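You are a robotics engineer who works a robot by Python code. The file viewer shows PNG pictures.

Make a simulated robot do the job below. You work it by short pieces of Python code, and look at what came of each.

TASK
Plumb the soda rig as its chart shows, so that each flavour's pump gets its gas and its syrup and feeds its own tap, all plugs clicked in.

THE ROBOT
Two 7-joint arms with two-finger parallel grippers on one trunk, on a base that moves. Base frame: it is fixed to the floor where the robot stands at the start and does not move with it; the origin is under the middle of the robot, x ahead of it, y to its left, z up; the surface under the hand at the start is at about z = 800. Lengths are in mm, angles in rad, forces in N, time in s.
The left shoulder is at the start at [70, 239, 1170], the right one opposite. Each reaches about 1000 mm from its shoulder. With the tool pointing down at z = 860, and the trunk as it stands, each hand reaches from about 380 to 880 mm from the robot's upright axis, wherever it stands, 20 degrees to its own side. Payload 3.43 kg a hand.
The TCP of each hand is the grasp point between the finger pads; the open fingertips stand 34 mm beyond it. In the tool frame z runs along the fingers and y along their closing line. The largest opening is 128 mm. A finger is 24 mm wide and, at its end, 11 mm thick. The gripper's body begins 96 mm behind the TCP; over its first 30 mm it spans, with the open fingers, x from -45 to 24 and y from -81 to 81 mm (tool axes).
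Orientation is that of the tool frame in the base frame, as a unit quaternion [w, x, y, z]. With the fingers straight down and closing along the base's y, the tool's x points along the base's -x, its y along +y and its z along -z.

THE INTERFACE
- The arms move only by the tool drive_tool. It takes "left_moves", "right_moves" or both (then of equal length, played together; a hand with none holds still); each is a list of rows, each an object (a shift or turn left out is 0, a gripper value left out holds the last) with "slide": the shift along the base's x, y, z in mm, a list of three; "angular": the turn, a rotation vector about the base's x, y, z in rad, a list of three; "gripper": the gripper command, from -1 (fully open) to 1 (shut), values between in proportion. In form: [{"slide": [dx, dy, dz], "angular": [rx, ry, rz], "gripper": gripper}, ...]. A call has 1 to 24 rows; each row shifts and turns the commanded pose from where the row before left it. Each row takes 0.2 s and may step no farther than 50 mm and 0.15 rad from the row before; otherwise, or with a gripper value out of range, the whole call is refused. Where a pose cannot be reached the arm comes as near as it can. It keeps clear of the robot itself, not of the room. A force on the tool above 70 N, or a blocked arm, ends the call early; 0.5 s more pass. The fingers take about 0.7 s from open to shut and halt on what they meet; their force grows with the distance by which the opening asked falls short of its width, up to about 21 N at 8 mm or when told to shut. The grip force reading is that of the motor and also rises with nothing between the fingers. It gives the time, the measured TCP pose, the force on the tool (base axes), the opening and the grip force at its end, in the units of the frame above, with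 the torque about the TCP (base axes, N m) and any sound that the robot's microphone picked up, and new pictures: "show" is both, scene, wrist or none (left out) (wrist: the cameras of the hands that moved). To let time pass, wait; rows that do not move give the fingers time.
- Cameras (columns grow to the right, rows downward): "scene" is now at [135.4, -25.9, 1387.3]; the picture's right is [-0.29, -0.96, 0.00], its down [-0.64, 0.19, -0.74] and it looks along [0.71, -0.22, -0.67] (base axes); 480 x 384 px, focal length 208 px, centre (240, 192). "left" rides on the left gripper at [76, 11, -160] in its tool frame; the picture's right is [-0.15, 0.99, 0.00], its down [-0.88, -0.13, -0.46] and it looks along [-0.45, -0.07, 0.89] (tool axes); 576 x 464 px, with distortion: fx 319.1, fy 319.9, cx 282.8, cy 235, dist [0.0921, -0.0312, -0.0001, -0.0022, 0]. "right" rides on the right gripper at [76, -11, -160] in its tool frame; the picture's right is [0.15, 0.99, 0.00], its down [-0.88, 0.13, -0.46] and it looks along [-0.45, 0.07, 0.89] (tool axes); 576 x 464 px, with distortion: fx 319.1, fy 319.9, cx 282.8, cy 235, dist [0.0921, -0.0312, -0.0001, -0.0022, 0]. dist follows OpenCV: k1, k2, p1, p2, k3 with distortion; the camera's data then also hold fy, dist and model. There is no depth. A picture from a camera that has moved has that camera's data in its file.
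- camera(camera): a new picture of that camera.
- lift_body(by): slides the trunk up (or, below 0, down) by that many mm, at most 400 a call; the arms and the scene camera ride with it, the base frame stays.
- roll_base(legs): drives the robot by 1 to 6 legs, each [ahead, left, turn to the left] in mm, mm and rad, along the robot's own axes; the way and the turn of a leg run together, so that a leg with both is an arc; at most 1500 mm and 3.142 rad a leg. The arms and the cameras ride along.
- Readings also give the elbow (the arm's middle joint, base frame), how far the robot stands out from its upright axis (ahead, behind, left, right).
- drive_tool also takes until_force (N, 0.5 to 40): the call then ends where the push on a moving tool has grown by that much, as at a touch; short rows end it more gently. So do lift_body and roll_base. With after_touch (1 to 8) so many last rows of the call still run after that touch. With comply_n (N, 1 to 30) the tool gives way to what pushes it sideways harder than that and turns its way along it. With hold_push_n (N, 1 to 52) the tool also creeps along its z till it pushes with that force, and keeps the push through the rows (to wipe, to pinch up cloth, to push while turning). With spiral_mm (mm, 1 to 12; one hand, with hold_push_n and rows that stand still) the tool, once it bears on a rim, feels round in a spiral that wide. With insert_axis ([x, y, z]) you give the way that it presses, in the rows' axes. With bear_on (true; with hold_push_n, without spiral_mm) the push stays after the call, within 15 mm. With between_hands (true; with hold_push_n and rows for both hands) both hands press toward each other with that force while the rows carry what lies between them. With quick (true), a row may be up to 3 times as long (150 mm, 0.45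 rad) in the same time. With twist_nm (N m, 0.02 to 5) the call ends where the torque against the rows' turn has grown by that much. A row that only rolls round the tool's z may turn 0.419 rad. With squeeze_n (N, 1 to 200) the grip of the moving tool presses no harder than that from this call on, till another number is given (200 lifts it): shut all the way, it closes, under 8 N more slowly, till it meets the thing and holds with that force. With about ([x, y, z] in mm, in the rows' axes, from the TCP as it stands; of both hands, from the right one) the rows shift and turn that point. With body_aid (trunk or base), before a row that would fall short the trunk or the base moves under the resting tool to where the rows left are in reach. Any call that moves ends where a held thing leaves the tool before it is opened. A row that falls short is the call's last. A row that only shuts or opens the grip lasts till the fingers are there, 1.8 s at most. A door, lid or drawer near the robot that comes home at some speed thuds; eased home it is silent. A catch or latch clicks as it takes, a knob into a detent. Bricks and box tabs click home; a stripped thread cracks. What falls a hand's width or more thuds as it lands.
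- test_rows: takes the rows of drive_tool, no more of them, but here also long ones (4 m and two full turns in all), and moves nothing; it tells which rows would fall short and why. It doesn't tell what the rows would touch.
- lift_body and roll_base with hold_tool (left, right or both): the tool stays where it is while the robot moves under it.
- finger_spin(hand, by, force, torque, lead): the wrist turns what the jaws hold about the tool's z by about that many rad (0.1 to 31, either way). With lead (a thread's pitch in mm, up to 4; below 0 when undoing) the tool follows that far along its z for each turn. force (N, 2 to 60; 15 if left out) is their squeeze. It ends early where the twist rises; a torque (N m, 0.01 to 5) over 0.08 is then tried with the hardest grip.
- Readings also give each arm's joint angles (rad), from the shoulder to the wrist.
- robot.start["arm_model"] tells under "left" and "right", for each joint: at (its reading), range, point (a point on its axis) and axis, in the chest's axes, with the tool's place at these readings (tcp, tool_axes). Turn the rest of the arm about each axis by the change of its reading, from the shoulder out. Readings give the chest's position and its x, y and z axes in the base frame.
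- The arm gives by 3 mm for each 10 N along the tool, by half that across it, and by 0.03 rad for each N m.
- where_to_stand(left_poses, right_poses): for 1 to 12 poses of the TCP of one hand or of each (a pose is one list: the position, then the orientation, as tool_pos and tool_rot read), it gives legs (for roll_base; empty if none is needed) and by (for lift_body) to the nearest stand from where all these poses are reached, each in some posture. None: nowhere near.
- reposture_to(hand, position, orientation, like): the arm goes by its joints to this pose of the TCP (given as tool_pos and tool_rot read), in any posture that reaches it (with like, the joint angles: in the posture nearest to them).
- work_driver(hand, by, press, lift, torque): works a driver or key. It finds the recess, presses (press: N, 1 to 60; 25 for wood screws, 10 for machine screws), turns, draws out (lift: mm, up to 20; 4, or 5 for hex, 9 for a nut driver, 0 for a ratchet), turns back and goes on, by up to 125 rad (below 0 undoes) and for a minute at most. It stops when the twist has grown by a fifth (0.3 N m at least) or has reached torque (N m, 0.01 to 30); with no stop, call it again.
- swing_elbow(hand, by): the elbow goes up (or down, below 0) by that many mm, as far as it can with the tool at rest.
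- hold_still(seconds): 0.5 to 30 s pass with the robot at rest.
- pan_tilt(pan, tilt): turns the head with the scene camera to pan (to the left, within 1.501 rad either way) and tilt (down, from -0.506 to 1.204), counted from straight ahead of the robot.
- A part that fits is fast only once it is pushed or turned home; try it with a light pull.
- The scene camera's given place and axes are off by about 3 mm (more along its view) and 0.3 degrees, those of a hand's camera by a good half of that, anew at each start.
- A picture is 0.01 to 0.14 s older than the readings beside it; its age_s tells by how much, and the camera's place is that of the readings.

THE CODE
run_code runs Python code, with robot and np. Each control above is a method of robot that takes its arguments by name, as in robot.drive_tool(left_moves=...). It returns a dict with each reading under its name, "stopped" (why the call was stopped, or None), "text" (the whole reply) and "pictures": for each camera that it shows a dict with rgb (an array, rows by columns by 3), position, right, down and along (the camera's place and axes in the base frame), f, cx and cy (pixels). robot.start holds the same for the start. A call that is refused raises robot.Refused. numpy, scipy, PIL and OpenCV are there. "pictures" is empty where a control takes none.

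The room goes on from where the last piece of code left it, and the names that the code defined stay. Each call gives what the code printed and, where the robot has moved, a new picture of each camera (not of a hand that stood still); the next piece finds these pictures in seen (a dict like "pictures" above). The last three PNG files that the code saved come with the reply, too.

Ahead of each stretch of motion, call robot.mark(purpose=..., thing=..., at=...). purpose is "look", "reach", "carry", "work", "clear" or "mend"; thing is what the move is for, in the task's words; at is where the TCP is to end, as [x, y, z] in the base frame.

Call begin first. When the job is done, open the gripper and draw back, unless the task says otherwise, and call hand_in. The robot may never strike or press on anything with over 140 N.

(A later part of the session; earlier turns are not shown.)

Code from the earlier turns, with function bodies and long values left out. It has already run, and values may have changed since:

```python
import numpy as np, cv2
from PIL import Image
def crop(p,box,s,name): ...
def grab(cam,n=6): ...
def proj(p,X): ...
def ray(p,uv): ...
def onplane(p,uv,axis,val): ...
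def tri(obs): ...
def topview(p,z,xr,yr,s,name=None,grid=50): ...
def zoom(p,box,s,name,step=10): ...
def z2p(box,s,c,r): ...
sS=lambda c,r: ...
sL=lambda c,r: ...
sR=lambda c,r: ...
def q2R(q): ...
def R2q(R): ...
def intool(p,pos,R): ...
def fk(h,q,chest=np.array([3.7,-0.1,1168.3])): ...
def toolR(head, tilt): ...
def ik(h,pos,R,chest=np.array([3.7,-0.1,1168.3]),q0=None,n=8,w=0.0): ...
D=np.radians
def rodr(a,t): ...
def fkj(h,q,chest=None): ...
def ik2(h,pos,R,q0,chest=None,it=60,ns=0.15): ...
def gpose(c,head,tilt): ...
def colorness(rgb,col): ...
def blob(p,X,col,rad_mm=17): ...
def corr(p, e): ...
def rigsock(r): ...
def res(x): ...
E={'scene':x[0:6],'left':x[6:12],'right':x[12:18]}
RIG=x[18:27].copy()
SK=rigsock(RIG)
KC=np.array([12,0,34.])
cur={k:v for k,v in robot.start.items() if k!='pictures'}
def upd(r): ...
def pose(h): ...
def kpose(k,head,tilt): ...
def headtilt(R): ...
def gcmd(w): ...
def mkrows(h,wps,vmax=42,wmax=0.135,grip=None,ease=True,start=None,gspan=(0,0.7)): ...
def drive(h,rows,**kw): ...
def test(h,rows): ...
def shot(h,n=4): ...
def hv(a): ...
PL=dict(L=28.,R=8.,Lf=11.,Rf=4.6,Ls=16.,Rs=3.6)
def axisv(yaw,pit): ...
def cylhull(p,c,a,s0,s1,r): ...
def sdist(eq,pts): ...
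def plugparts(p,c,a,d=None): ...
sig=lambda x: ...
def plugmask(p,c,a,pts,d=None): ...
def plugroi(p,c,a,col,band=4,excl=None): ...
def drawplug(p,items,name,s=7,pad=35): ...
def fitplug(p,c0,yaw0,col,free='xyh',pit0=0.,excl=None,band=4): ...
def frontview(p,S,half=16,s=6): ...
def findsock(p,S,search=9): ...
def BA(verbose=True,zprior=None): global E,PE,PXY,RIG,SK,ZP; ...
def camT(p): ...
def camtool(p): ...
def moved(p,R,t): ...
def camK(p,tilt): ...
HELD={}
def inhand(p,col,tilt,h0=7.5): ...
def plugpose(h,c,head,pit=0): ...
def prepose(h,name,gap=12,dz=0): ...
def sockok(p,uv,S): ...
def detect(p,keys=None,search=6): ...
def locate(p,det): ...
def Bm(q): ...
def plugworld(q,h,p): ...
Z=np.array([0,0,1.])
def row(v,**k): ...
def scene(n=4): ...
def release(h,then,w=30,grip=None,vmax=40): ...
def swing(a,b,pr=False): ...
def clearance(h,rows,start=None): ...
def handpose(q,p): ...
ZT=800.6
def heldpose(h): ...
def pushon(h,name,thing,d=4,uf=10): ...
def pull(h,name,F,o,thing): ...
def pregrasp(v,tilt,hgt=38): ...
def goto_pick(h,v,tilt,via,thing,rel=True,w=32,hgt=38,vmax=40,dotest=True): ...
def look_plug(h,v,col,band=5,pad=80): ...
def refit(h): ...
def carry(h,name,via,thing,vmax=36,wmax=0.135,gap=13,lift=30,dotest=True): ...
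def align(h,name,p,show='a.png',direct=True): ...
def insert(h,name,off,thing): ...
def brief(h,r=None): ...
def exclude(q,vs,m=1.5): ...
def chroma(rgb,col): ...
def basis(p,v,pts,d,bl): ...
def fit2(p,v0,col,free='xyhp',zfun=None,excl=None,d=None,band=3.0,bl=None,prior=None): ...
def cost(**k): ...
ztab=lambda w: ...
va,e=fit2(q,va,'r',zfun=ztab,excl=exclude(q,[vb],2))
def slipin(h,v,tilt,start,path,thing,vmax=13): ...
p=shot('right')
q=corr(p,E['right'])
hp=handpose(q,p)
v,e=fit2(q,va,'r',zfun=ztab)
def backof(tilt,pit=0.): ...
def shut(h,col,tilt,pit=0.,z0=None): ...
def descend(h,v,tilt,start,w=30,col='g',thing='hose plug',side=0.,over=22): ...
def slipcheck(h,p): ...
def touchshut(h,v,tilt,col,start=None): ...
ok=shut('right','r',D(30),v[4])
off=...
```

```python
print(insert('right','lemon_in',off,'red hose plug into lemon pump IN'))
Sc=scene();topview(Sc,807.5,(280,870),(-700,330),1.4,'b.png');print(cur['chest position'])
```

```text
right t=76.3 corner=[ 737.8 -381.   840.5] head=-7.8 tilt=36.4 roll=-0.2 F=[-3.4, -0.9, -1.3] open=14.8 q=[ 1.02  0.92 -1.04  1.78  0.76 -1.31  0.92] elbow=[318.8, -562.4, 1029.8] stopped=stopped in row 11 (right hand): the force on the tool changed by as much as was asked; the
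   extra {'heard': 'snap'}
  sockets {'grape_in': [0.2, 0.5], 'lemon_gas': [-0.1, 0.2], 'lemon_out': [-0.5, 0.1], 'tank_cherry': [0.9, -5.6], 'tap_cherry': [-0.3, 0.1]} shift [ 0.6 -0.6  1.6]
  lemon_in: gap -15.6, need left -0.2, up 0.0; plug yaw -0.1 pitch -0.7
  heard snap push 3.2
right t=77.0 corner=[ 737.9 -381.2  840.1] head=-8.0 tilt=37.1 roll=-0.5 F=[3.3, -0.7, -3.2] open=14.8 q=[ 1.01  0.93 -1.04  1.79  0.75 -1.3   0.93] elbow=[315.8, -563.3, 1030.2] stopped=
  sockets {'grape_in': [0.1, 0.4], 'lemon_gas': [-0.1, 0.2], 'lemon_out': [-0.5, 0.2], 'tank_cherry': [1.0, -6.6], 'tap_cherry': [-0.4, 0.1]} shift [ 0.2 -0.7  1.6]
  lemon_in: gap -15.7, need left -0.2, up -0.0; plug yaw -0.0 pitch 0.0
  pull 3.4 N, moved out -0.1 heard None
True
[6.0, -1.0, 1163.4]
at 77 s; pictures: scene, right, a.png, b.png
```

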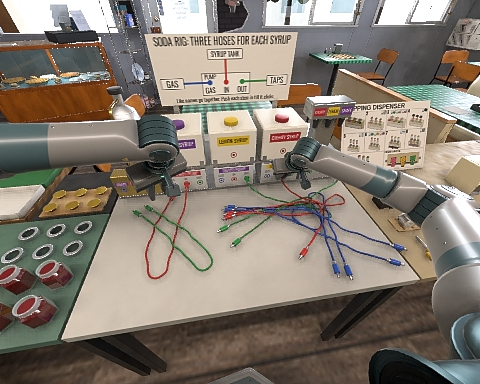

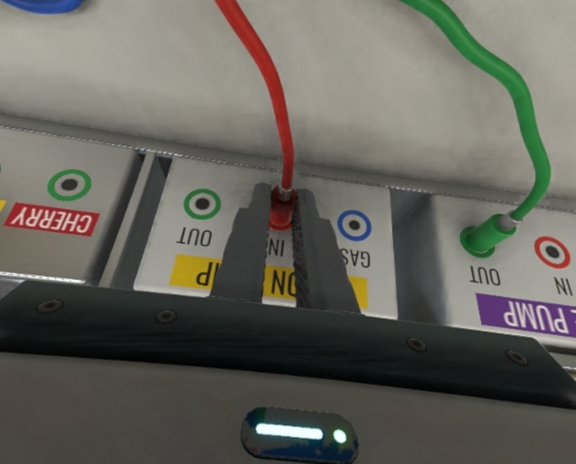

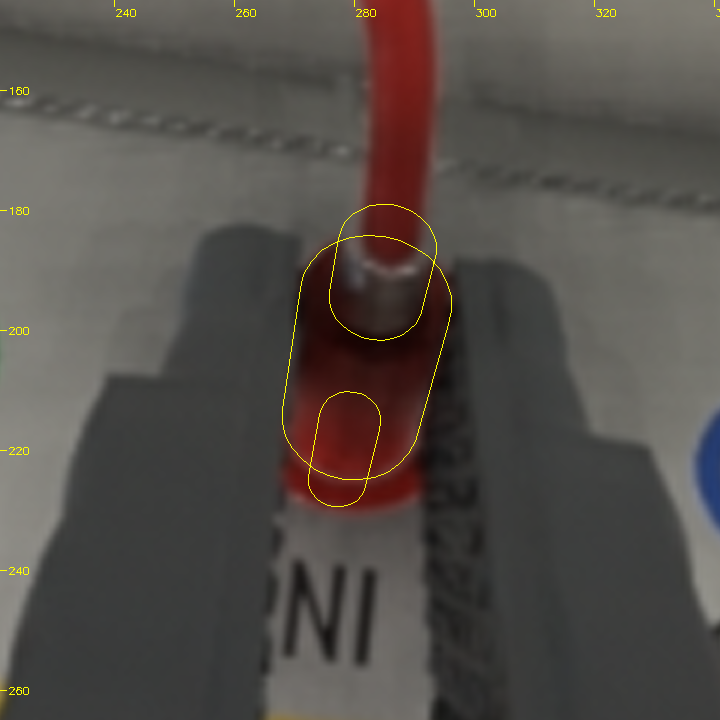

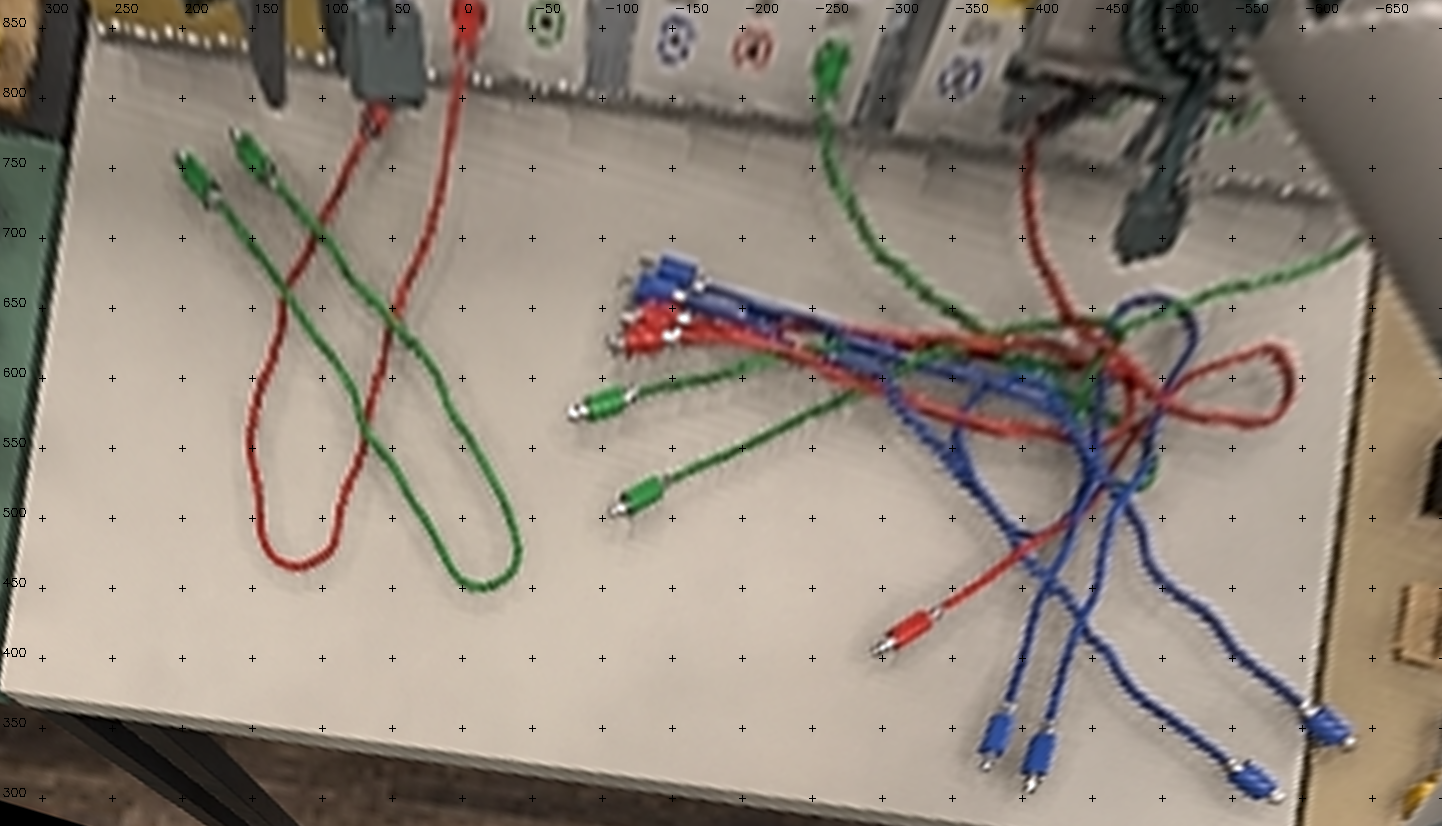

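```python
def railv(h,u): return 350-(u-27)*0.113 if h=='left' else 281+(u-22)*0.109
_detect=detect
def detect(p,keys=None,search=6):
    d=_detect(p,keys,search);pc=corr(p,E[p['name']])
    d={k:u for k,u in d.items() if u[1]<railv(p['name'],u[0])-6}
    if len(d)>=3:
        e={k:proj(pc,SK[k])-u for k,u in d.items()};m=np.median(list(e.values()),0);d={k:u for k,u in d.items() if np.linalg.norm(e[k]-m)<2.5}
    return d
def look_plug(h,v,col,pad=80,others=(),band=5):
    p=shot(h);det=detect(p);q=locate(p,det);ex=exclude(q,others) if len(others) else None
    v,e=fitplug(q,[v[0],v[1],807.9],v[3],col,band=band,excl=ex);v,e=fitplug(q,v[:3],v[3],col,excl=ex)
    v,e=fit2(q,v,col,zfun=ztab,excl=ex)
    print('  plug',v[:3].round(1),'heading, pitch',np.degrees(v[3:]).round(1),'fit',round(e,3))
    drawplug(q,[(v[:3],axisv(v[3],v[4]))],'b.png',s=4.5,pad=pad);return v,e,handpose(q,p),q
vG3L=np.array([580,-100,807.9,D(102),0])
goto_pick('right',vG3L,D(32),[(660,-300,930,25,35),(600,-160,915,85,32)],'green hose plug',hgt=45)
v,e,hp,q=look_plug('right',vG3L,'g')
topview(q,808,(540,720),(-260,-60),5,'a.png',grid=20)
```

```text
17 rows
  body clear of rig face 59, of table 149
test: every row is in reach
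right t=78.7 corner=[ 737.5 -380.9  840.7] head=-8.0 tilt=37.1 roll=-0.3 F=[-0.5, -0.3, 0.4] open=32.0 q=[ 1.01  0.93 -1.04  1.79  0.75 -1.3   0.93] elbow=[317.5, -568.3, 1030.6] stopped=
right t=82.8 corner=[ 578.7 -110.6  846.3] head=102.0 tilt=32.3 roll=0.3 F=[-0.7, 0.6, -0.9] open=32.0 q=[ 1.11  0.7  -1.11  1.77  1.66 -1.39 -0.82] elbow=[385.9, -493.5, 1021.5] stopped=
  sockets {} shift [0. 0. 0.]
  plug [ 582.7 -102.7  808.3] heading, pitch [107.7   1.8] fit 0.079
at 83 s; pictures: scene, right, b.png, a.png
```

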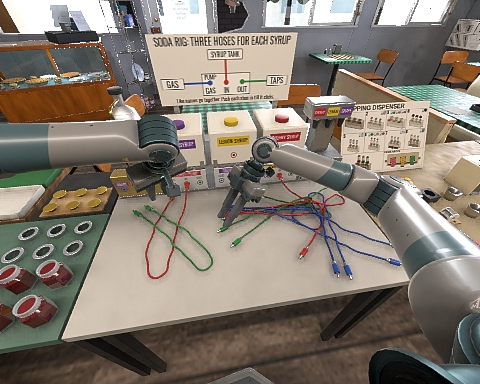

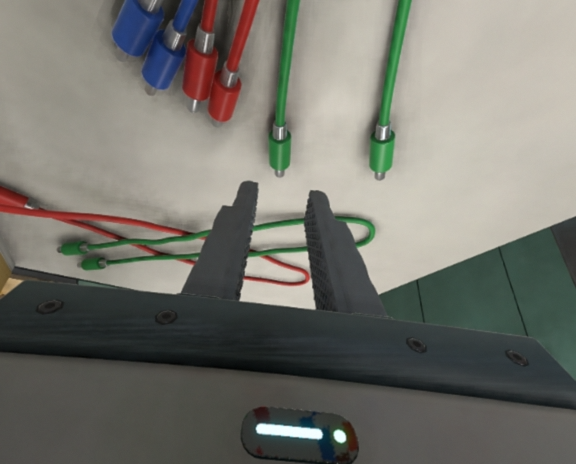

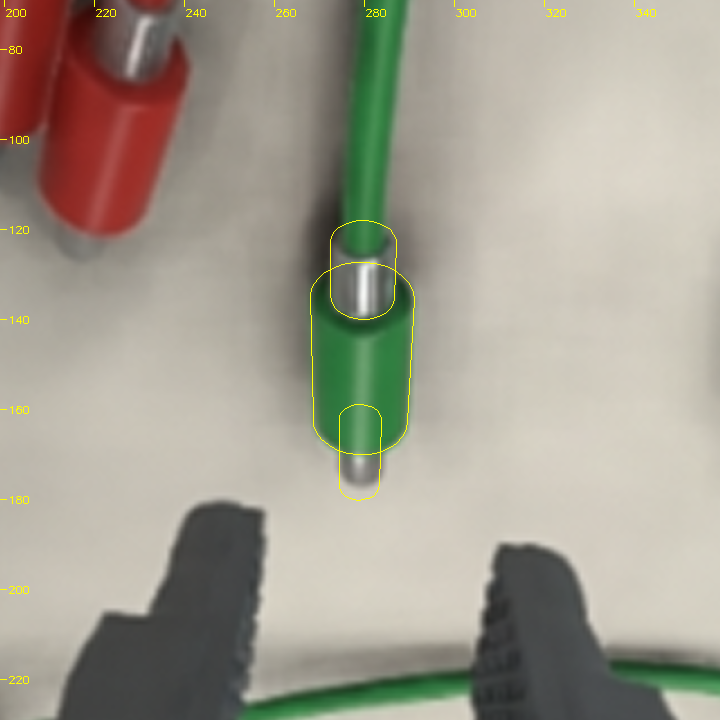

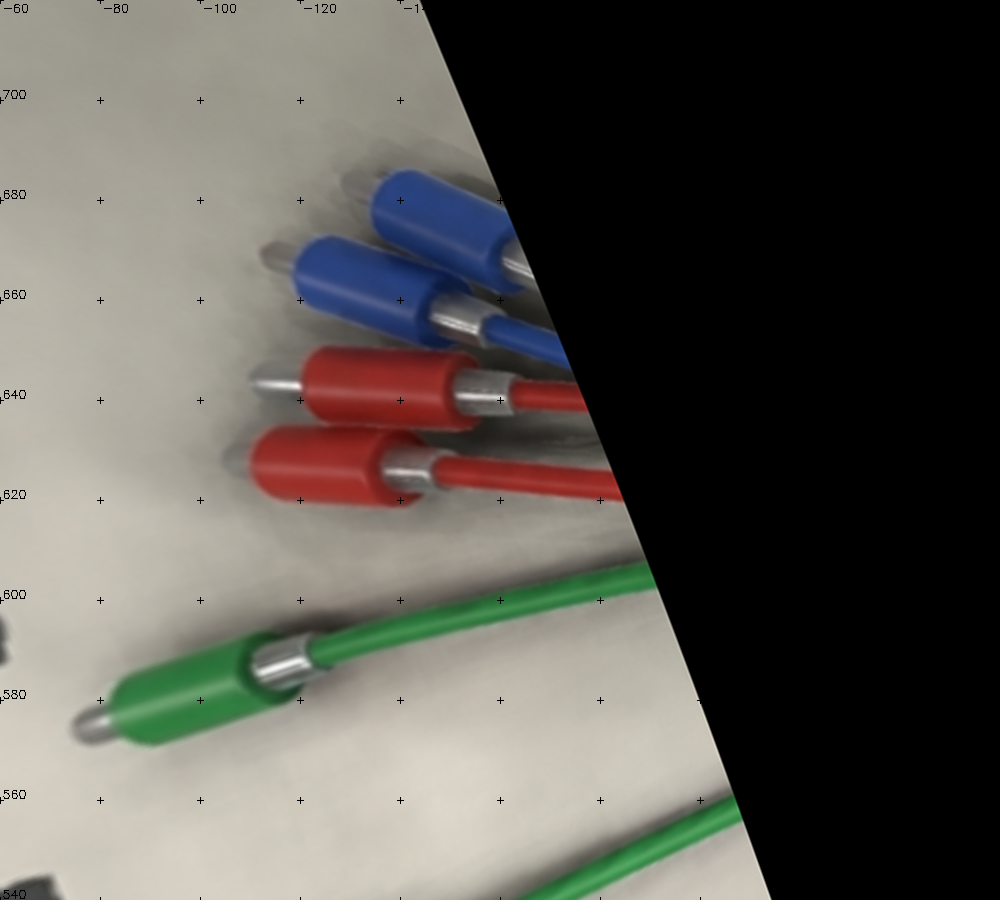

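```python
ok=descend('right',v,D(32),hp,col='g',thing='green hose plug');print(ok);assert ok
pA,off,det=carry('right','lemon_out',[(590,-170,915,80),(625,-320,935,25),(685,-420,890,-4)],'green hose plug to lemon pump OUT',vmax=28)
Sc=scene();topview(Sc,807.5,(280,870),(-700,330),1.4,'b.png')
```

```text
body clear of rig face 79, of table 108
right t=84.6 corner=[ 586.6 -114.6  805. ] head=107.7 tilt=31.8 roll=-0.2 F=[0.2, -0.9, -0.6] open=29.7 q=[ 1.07  0.67 -1.13  1.67  1.65 -1.4  -1.  ] elbow=[388.4, -481.1, 1006.4] stopped=
right t=86.3 corner=[ 587.9 -115.9  801.1] head=107.7 tilt=31.8 roll=-0.2 F=[0.1, -1.0, -0.6] open=29.7 q=[ 1.06  0.66 -1.13  1.66  1.65 -1.4  -1.  ] elbow=[388.4, -478.1, 1000.3] stopped=
   extra {'a touch in row 4; it went on from row 5': ''}
right t=87.0 corner=[ 586.6 -114.3  800.1] head=107.7 tilt=31.8 roll=-0.2 F=[0.2, 0.0, 0.0] open=14.5 q=[ 1.06  0.66 -1.13  1.66  1.65 -1.4  -1.  ] elbow=[388.4, -478.1, 1000.3] stopped=
in hand (from corner): [13.15  0.61  7.7 ] pitch 0.0 fit 0.114 | free [13.1  0.7  7.7] [0.3 2.3] 0.105
True
20 rows
  body clear of rig face 75, of table 116
test: every row is in reach
right t=92.6 corner=[ 696.1 -427.9  841.1] head=-7.8 tilt=32.0 roll=0.1 F=[0.6, 0.8, 0.0] open=14.5 q=[ 1.01  1.05 -1.03  1.82  0.9  -1.3   0.86] elbow=[278.9, -599.6, 1050.3] stopped=
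  in hand now [13.3  0.2  7.7] [1.2 4.1] was [13.1  0.7  7.7] [0.3 2.3] fit 0.16
  sockets {'lemon_gas': [0.0, 0.1], 'tap_cherry': [0.1, -0.0], 'tap_lemon': [-0.1, -0.1]} shift [-0.5 -0.6 -0.8]
  sockets {'lemon_gas': [0.0, 0.0], 'tap_cherry': [0.1, -0.0], 'tap_lemon': [-0.1, -0.1], 'lemon_out': [-0.1, 0.0]} shift [-0.5 -0.6 -0.8]
  lemon_out: gap 12.8, need left 0.4, up 0.7; plug yaw 0.2 pitch 0.0
at 93 s; pictures: scene, right, c.png, a.png, b.png
```

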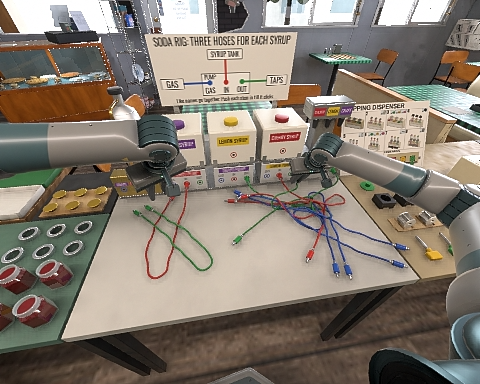

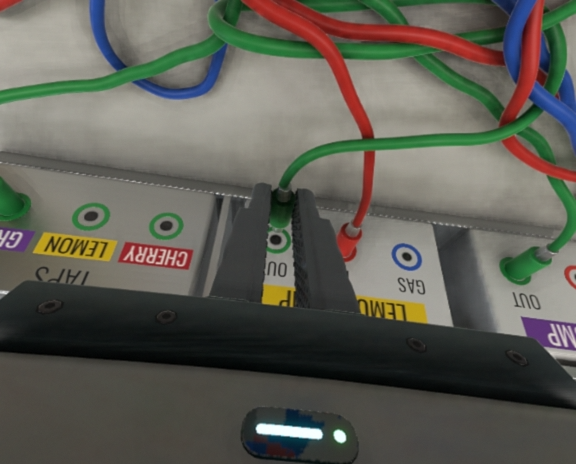

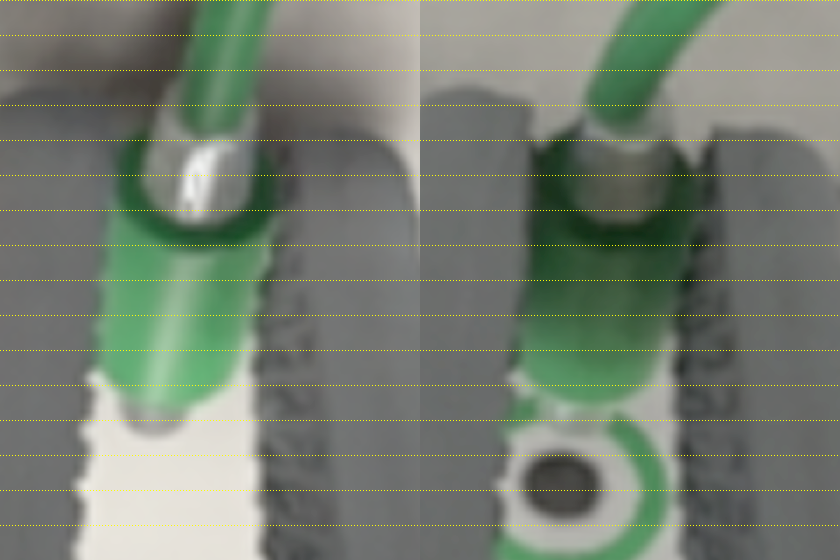

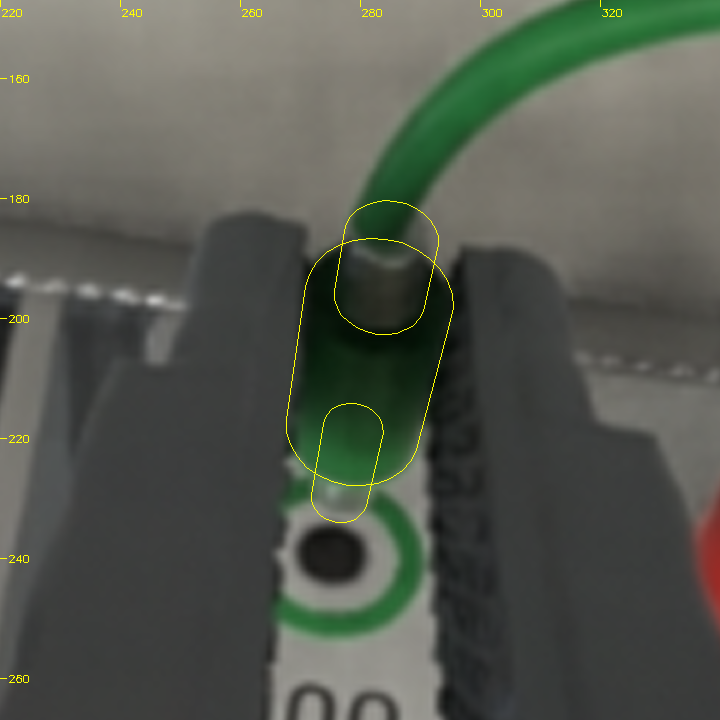

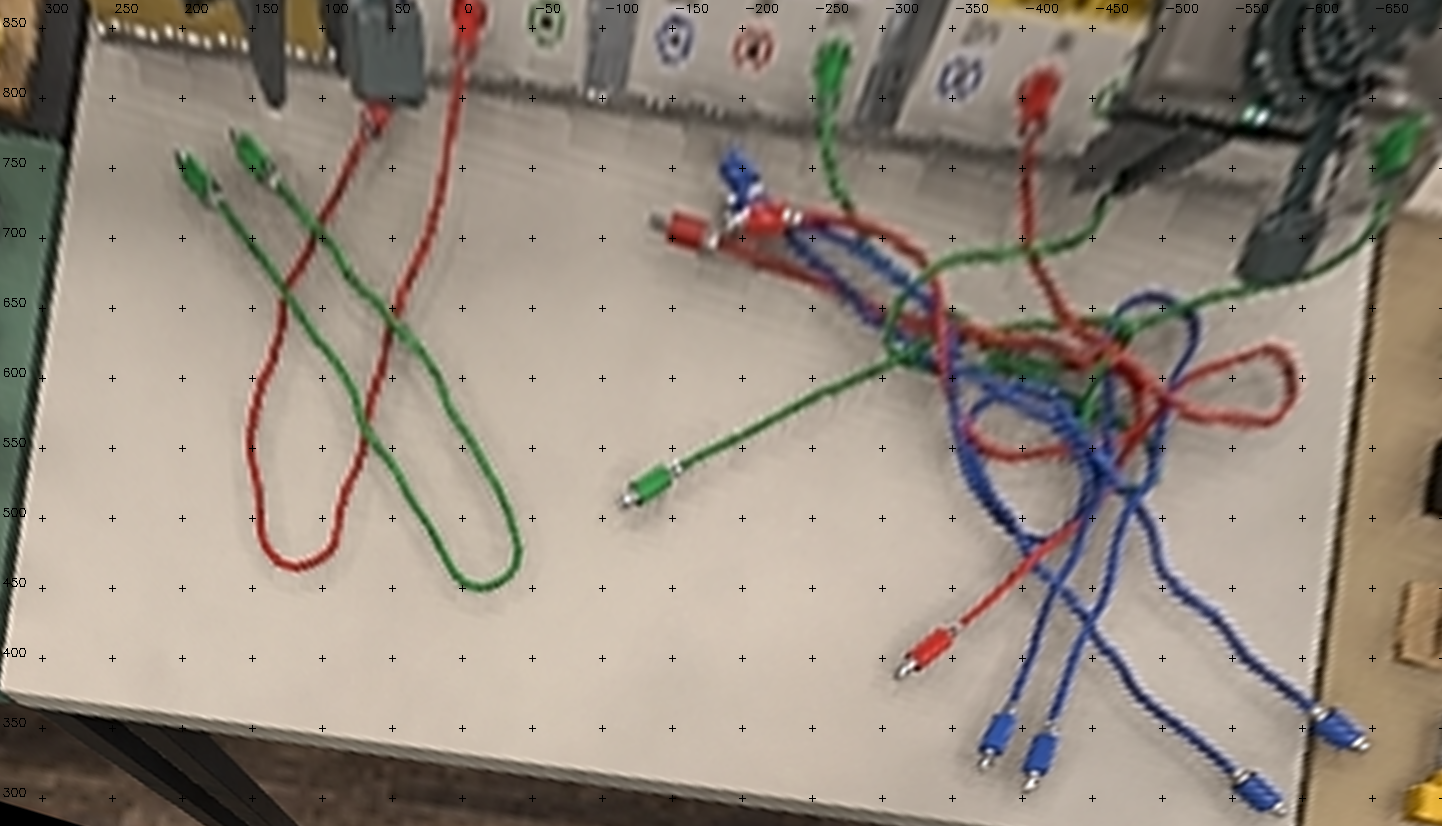

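```python
off[2]-=0.4
print(insert('right','lemon_out',off,'green hose plug into lemon pump OUT'))
Sc=scene(8);topview(Sc,807.5,(480,800),(-560,-80),3,'b.png')
zoom(Sc,(215,175,345,245),10,'c.png')
```

```text
right t=95.5 corner=[ 724.6 -431.5  841.9] head=-7.7 tilt=30.7 roll=0.2 F=[-5.6, -0.3, 1.1] open=14.5 q=[ 1.04  0.99 -1.02  1.7   0.93 -1.3   0.78] elbow=[304.1, -583.8, 1048.8] stopped=stopped in row 10 (right hand): the force on the tool changed by as much as was asked; the
   extra {'heard': 'snap'}
  sockets {'lemon_gas': [-0.1, -0.1], 'tap_cherry': [0.1, 0.0], 'tap_lemon': [-0.0, 0.1]} shift [ 0.  -0.2  1. ]
  lemon_out: gap -15.4, need left -0.4, up 0.7; plug yaw 0.2 pitch -1.3
  heard snap push 5.5
right t=96.4 corner=[ 725.1 -431.5  841.2] head=-7.7 tilt=32.2 roll=0.2 F=[5.6, 1.1, -2.0] open=14.5 q=[ 1.03  1.   -1.02  1.73  0.91 -1.29  0.8 ] elbow=[296.2, -584.1, 1048.8] stopped=
  sockets {'lemon_gas': [-0.0, 0.0], 'tap_cherry': [0.1, -0.0], 'tap_lemon': [-0.0, -0.1]} shift [ 0.8 -1.2  0.6]
  lemon_out: gap -15.3, need left -0.5, up 0.3; plug yaw 0.1 pitch 0.0
  pull 5.4 N, moved out 0.1 heard None
True
at 96 s; pictures: scene, right, a.png, b.png, c.png
```

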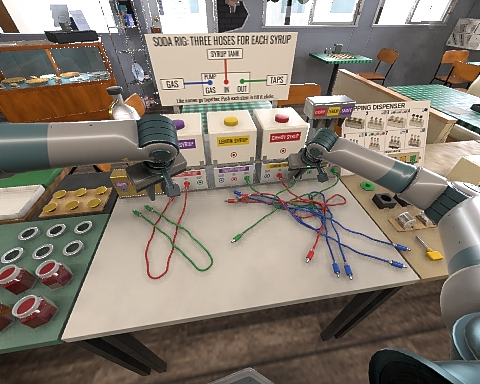

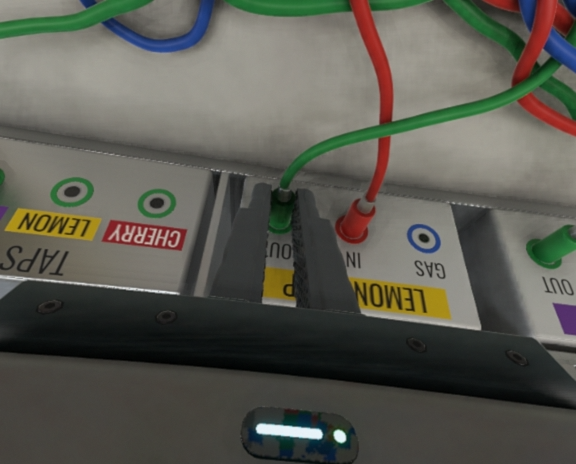

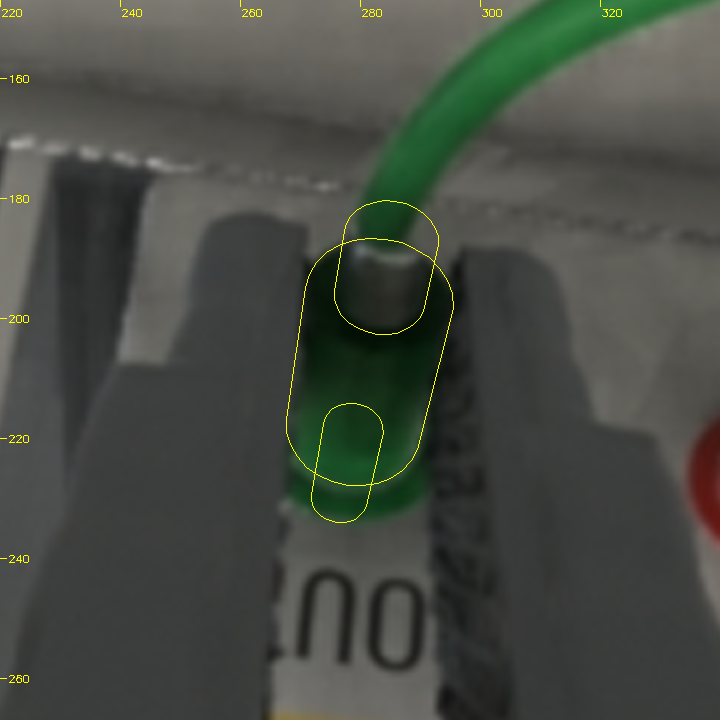

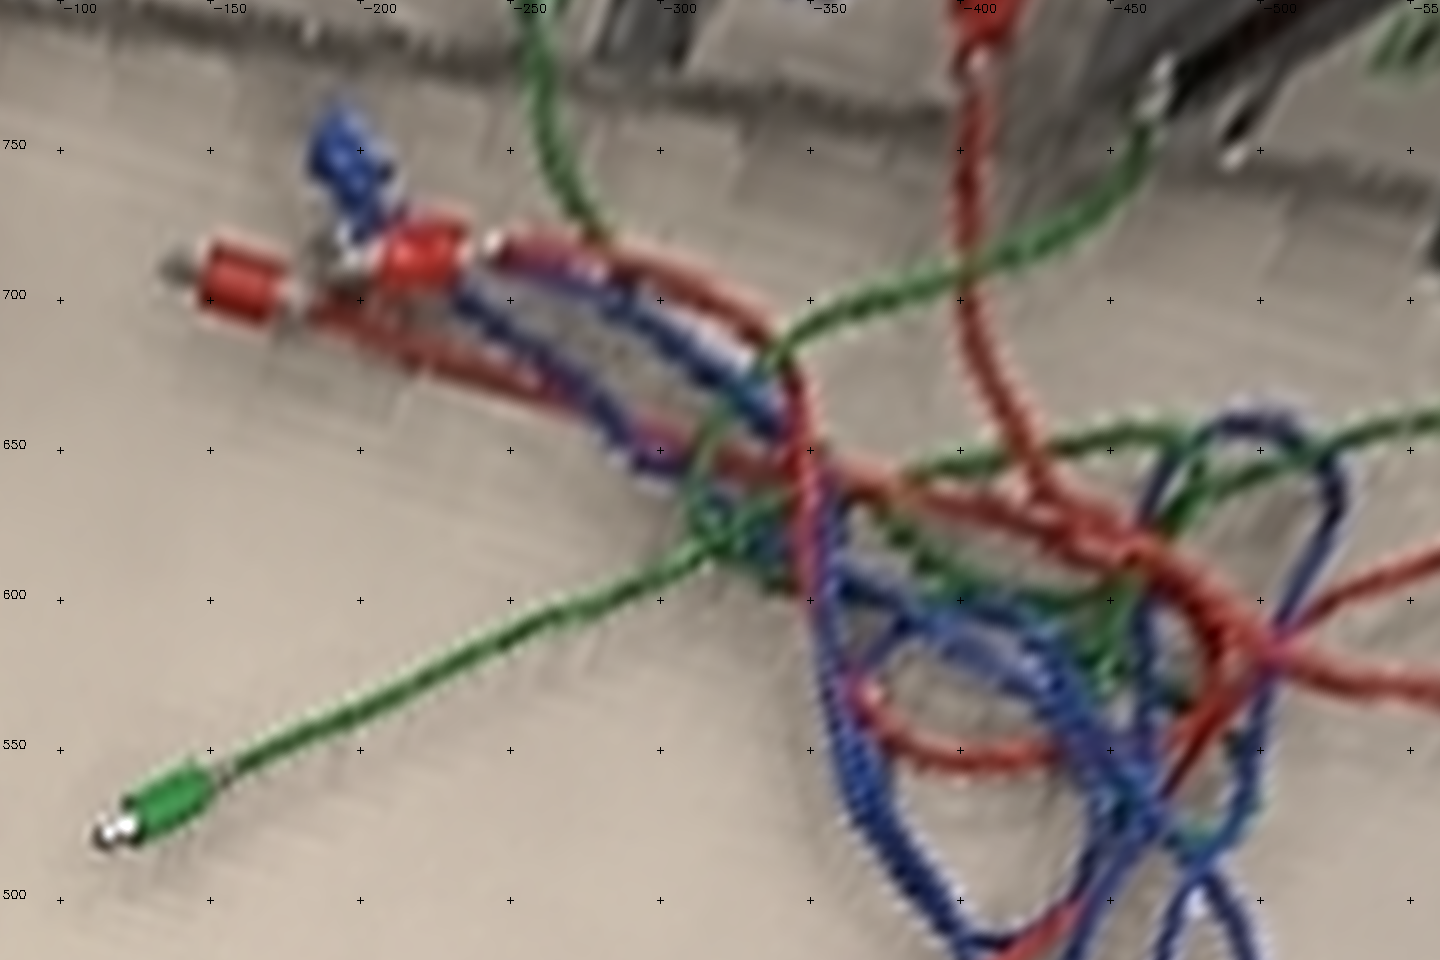

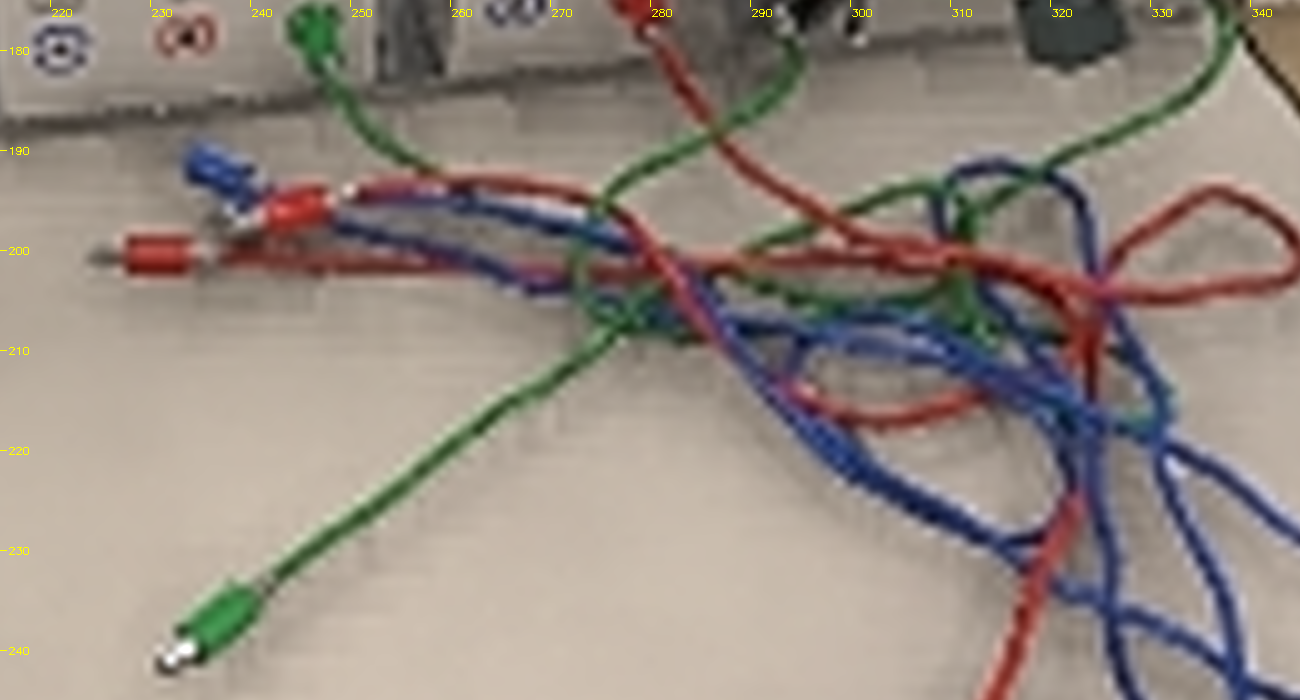

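```python
vB=np.array([712,-222,807.9,D(45),0])
goto_pick('right',vB,D(32),[(680,-380,915,5,32)],'blue hose plug',hgt=85,vmax=30)
p=shot('right',6);det=detect(p);q=locate(p,det);hp=handpose(q,p)
zoom(p,(170,0,420,200),5,'a.png',20)
topview(q,808,(640,790),(-300,-110),6,'b.png',grid=20)
pH=p;qH=q;Sc=scene(8)
```

```text
11 rows
  body clear of rig face 22, of table 157
test: every row is in reach
right t=98.0 corner=[ 724.5 -430.7  842.8] head=-7.8 tilt=32.0 roll=0.3 F=[0.0, -0.1, -0.6] open=31.6 q=[ 1.03  1.   -1.02  1.72  0.91 -1.29  0.8 ] elbow=[296.2, -584.1, 1048.8] stopped=
right t=100.7 corner=[ 702.5 -229.9  886.7] head=44.9 tilt=31.9 roll=-0.4 F=[-0.2, 0.4, 0.2] open=31.6 q=[ 1.12  0.84 -1.03  1.77  1.29 -1.25  0.03] elbow=[353.7, -538.6, 1052.3] stopped=
  sockets {'cherry_out': [-0.2, 0.0], 'grape_gas': [-0.0, -0.1], 'lemon_gas': [0.1, 0.0]} shift [-0.8 -0.3  0.7]
at 101 s; pictures: scene, right, a.png, b.png
```

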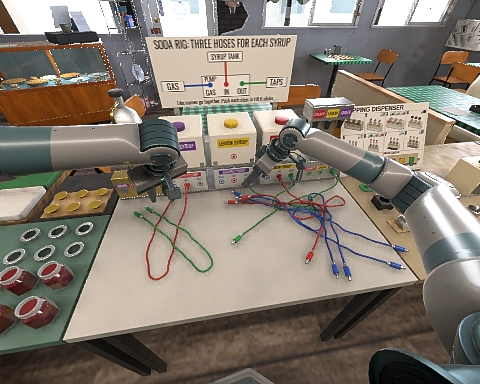

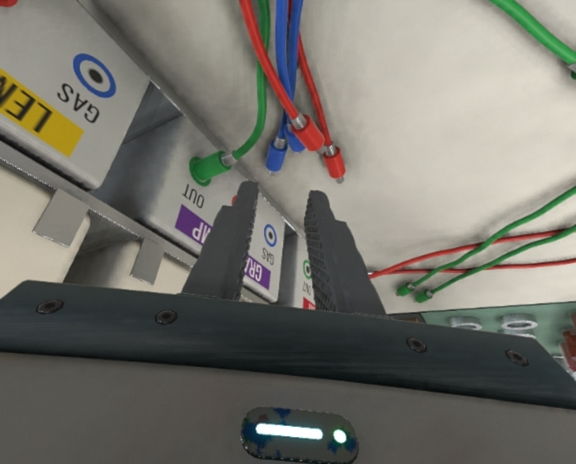

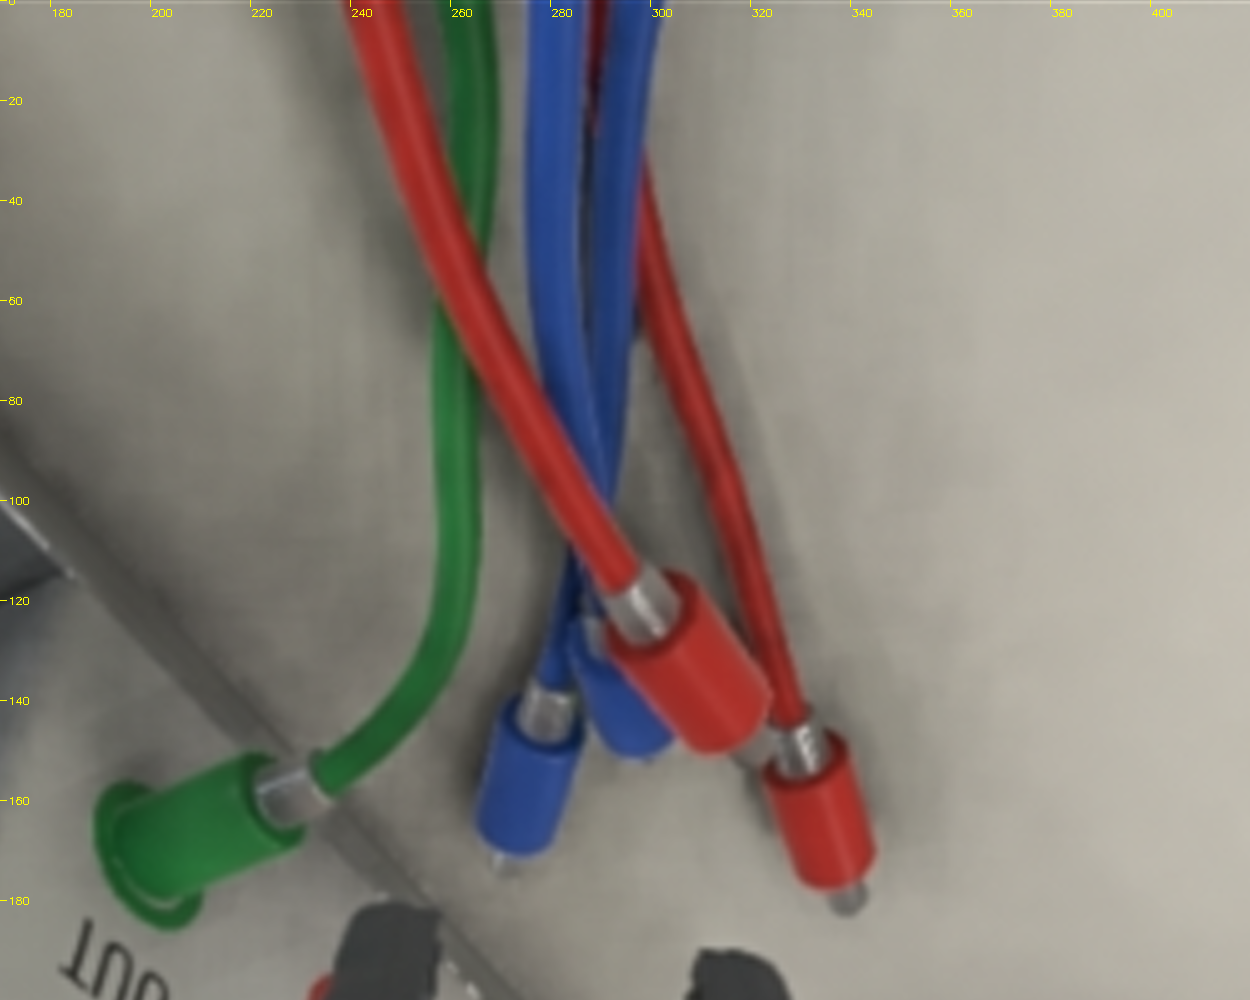

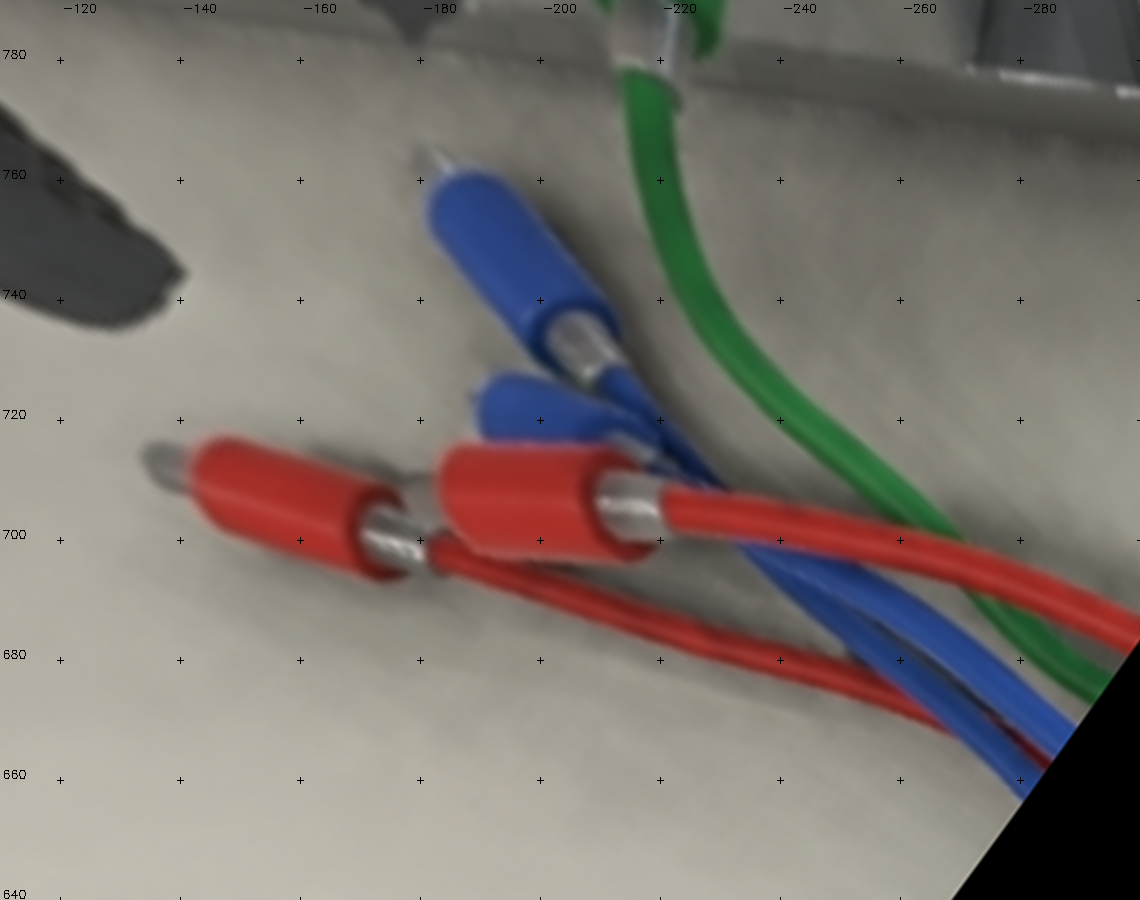

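```python
Sc['name']='scene'
X,e=tri([(qH,(308.5,133.5)),(Sc,(244.6,195.9))]);print('R2b',X.round(1),e)
X1,e=tri([(qH,(298.5,120)),(Sc,(249.5,194.3))]);print('ferrule',X1.round(1),e)
vR2b,e=fit2(qH,np.r_[X,D(80),D(-15)],'r',free='xyhp');vR2b,e=fit2(qH,vR2b,'r',free='xyzhp');print(vR2b[:3].round(1),np.degrees(vR2b[3:]).round(1),e)
vR2a,e=fit2(qH,[706,-158,808,D(73),0],'r',zfun=ztab,excl=exclude(qH,[vR2b]));print(vR2a[:3].round(1),np.degrees(vR2a[3:]).round(1),e)
vB1b=np.array([718,-205,810,D(65),D(-12)])
vB1a,e=fit2(qH,[745,-197,808,D(37),0],'b',zfun=ztab,excl=exclude(qH,[vB1b]));print(vB1a[:3].round(1),np.degrees(vB1a[3:]).round(1),e)
vB1b,e=fit2(qH,vB1b,'b',zfun=ztab,excl=exclude(qH,[vR2b,vB1a]));print(vB1b[:3].round(1),np.degrees(vB1b[3:]).round(1),e)
it=[(v[:3],axisv(v[3],v[4])) for v in(vR2b,vR2a,vB1a,vB1b)]
drawplug(qH,it,'a.png',s=8,pad=55);drawplug(Sc,it,'b.png',s=22,pad=20)
```

```text
R2b [ 696.3 -215.3  830.2] [array([-1.2,  2.7]), array([0.3, 0.5])]
ferrule [ 691.7 -233.8  837.8] [array([-1.3,  3.2]), array([0.3, 0.5])]
[ 698.1 -212.1  822.5] [83.  -9.7] 0.14632242728611977
[ 704.7 -162.4  808.5] [72.8  2.8] 0.05102407501764803
[ 743.4 -198.2  808.4] [39.4  2.3] 0.049686467719874006
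[ 715.7 -208.4  812.3] [ 69.9 -24.7] 0.14469768782105172
at 101 s; pictures: a.png, b.png
```

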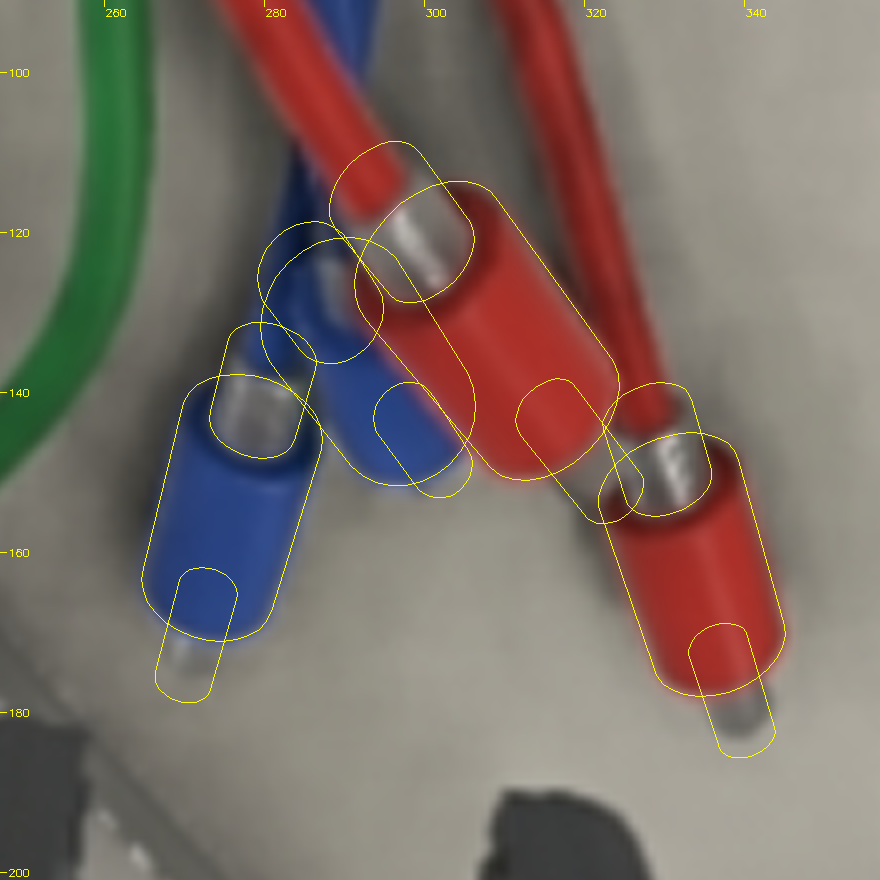

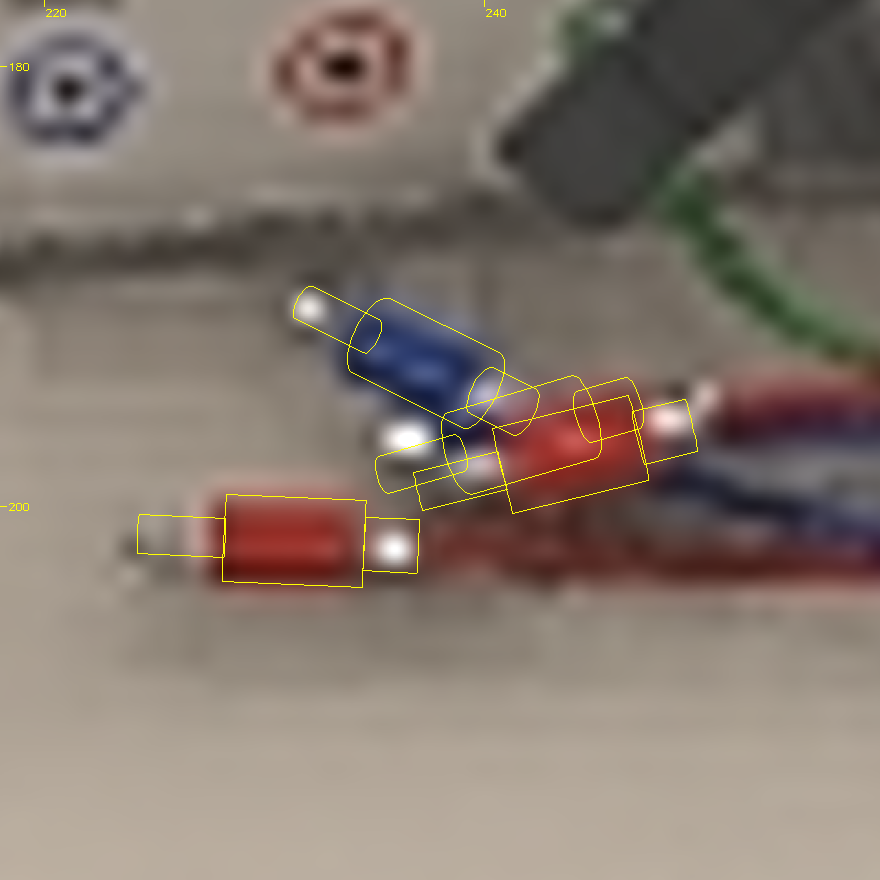

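```python
Sc=scene(12);Sc['name']='scene'
zoom(Sc,(228,183,298,218),20,'a.png',5)
zoom(pH,(220,0,340,160),7,'b.png',10)
```

```text
at 101 s; pictures: a.png, b.png
```

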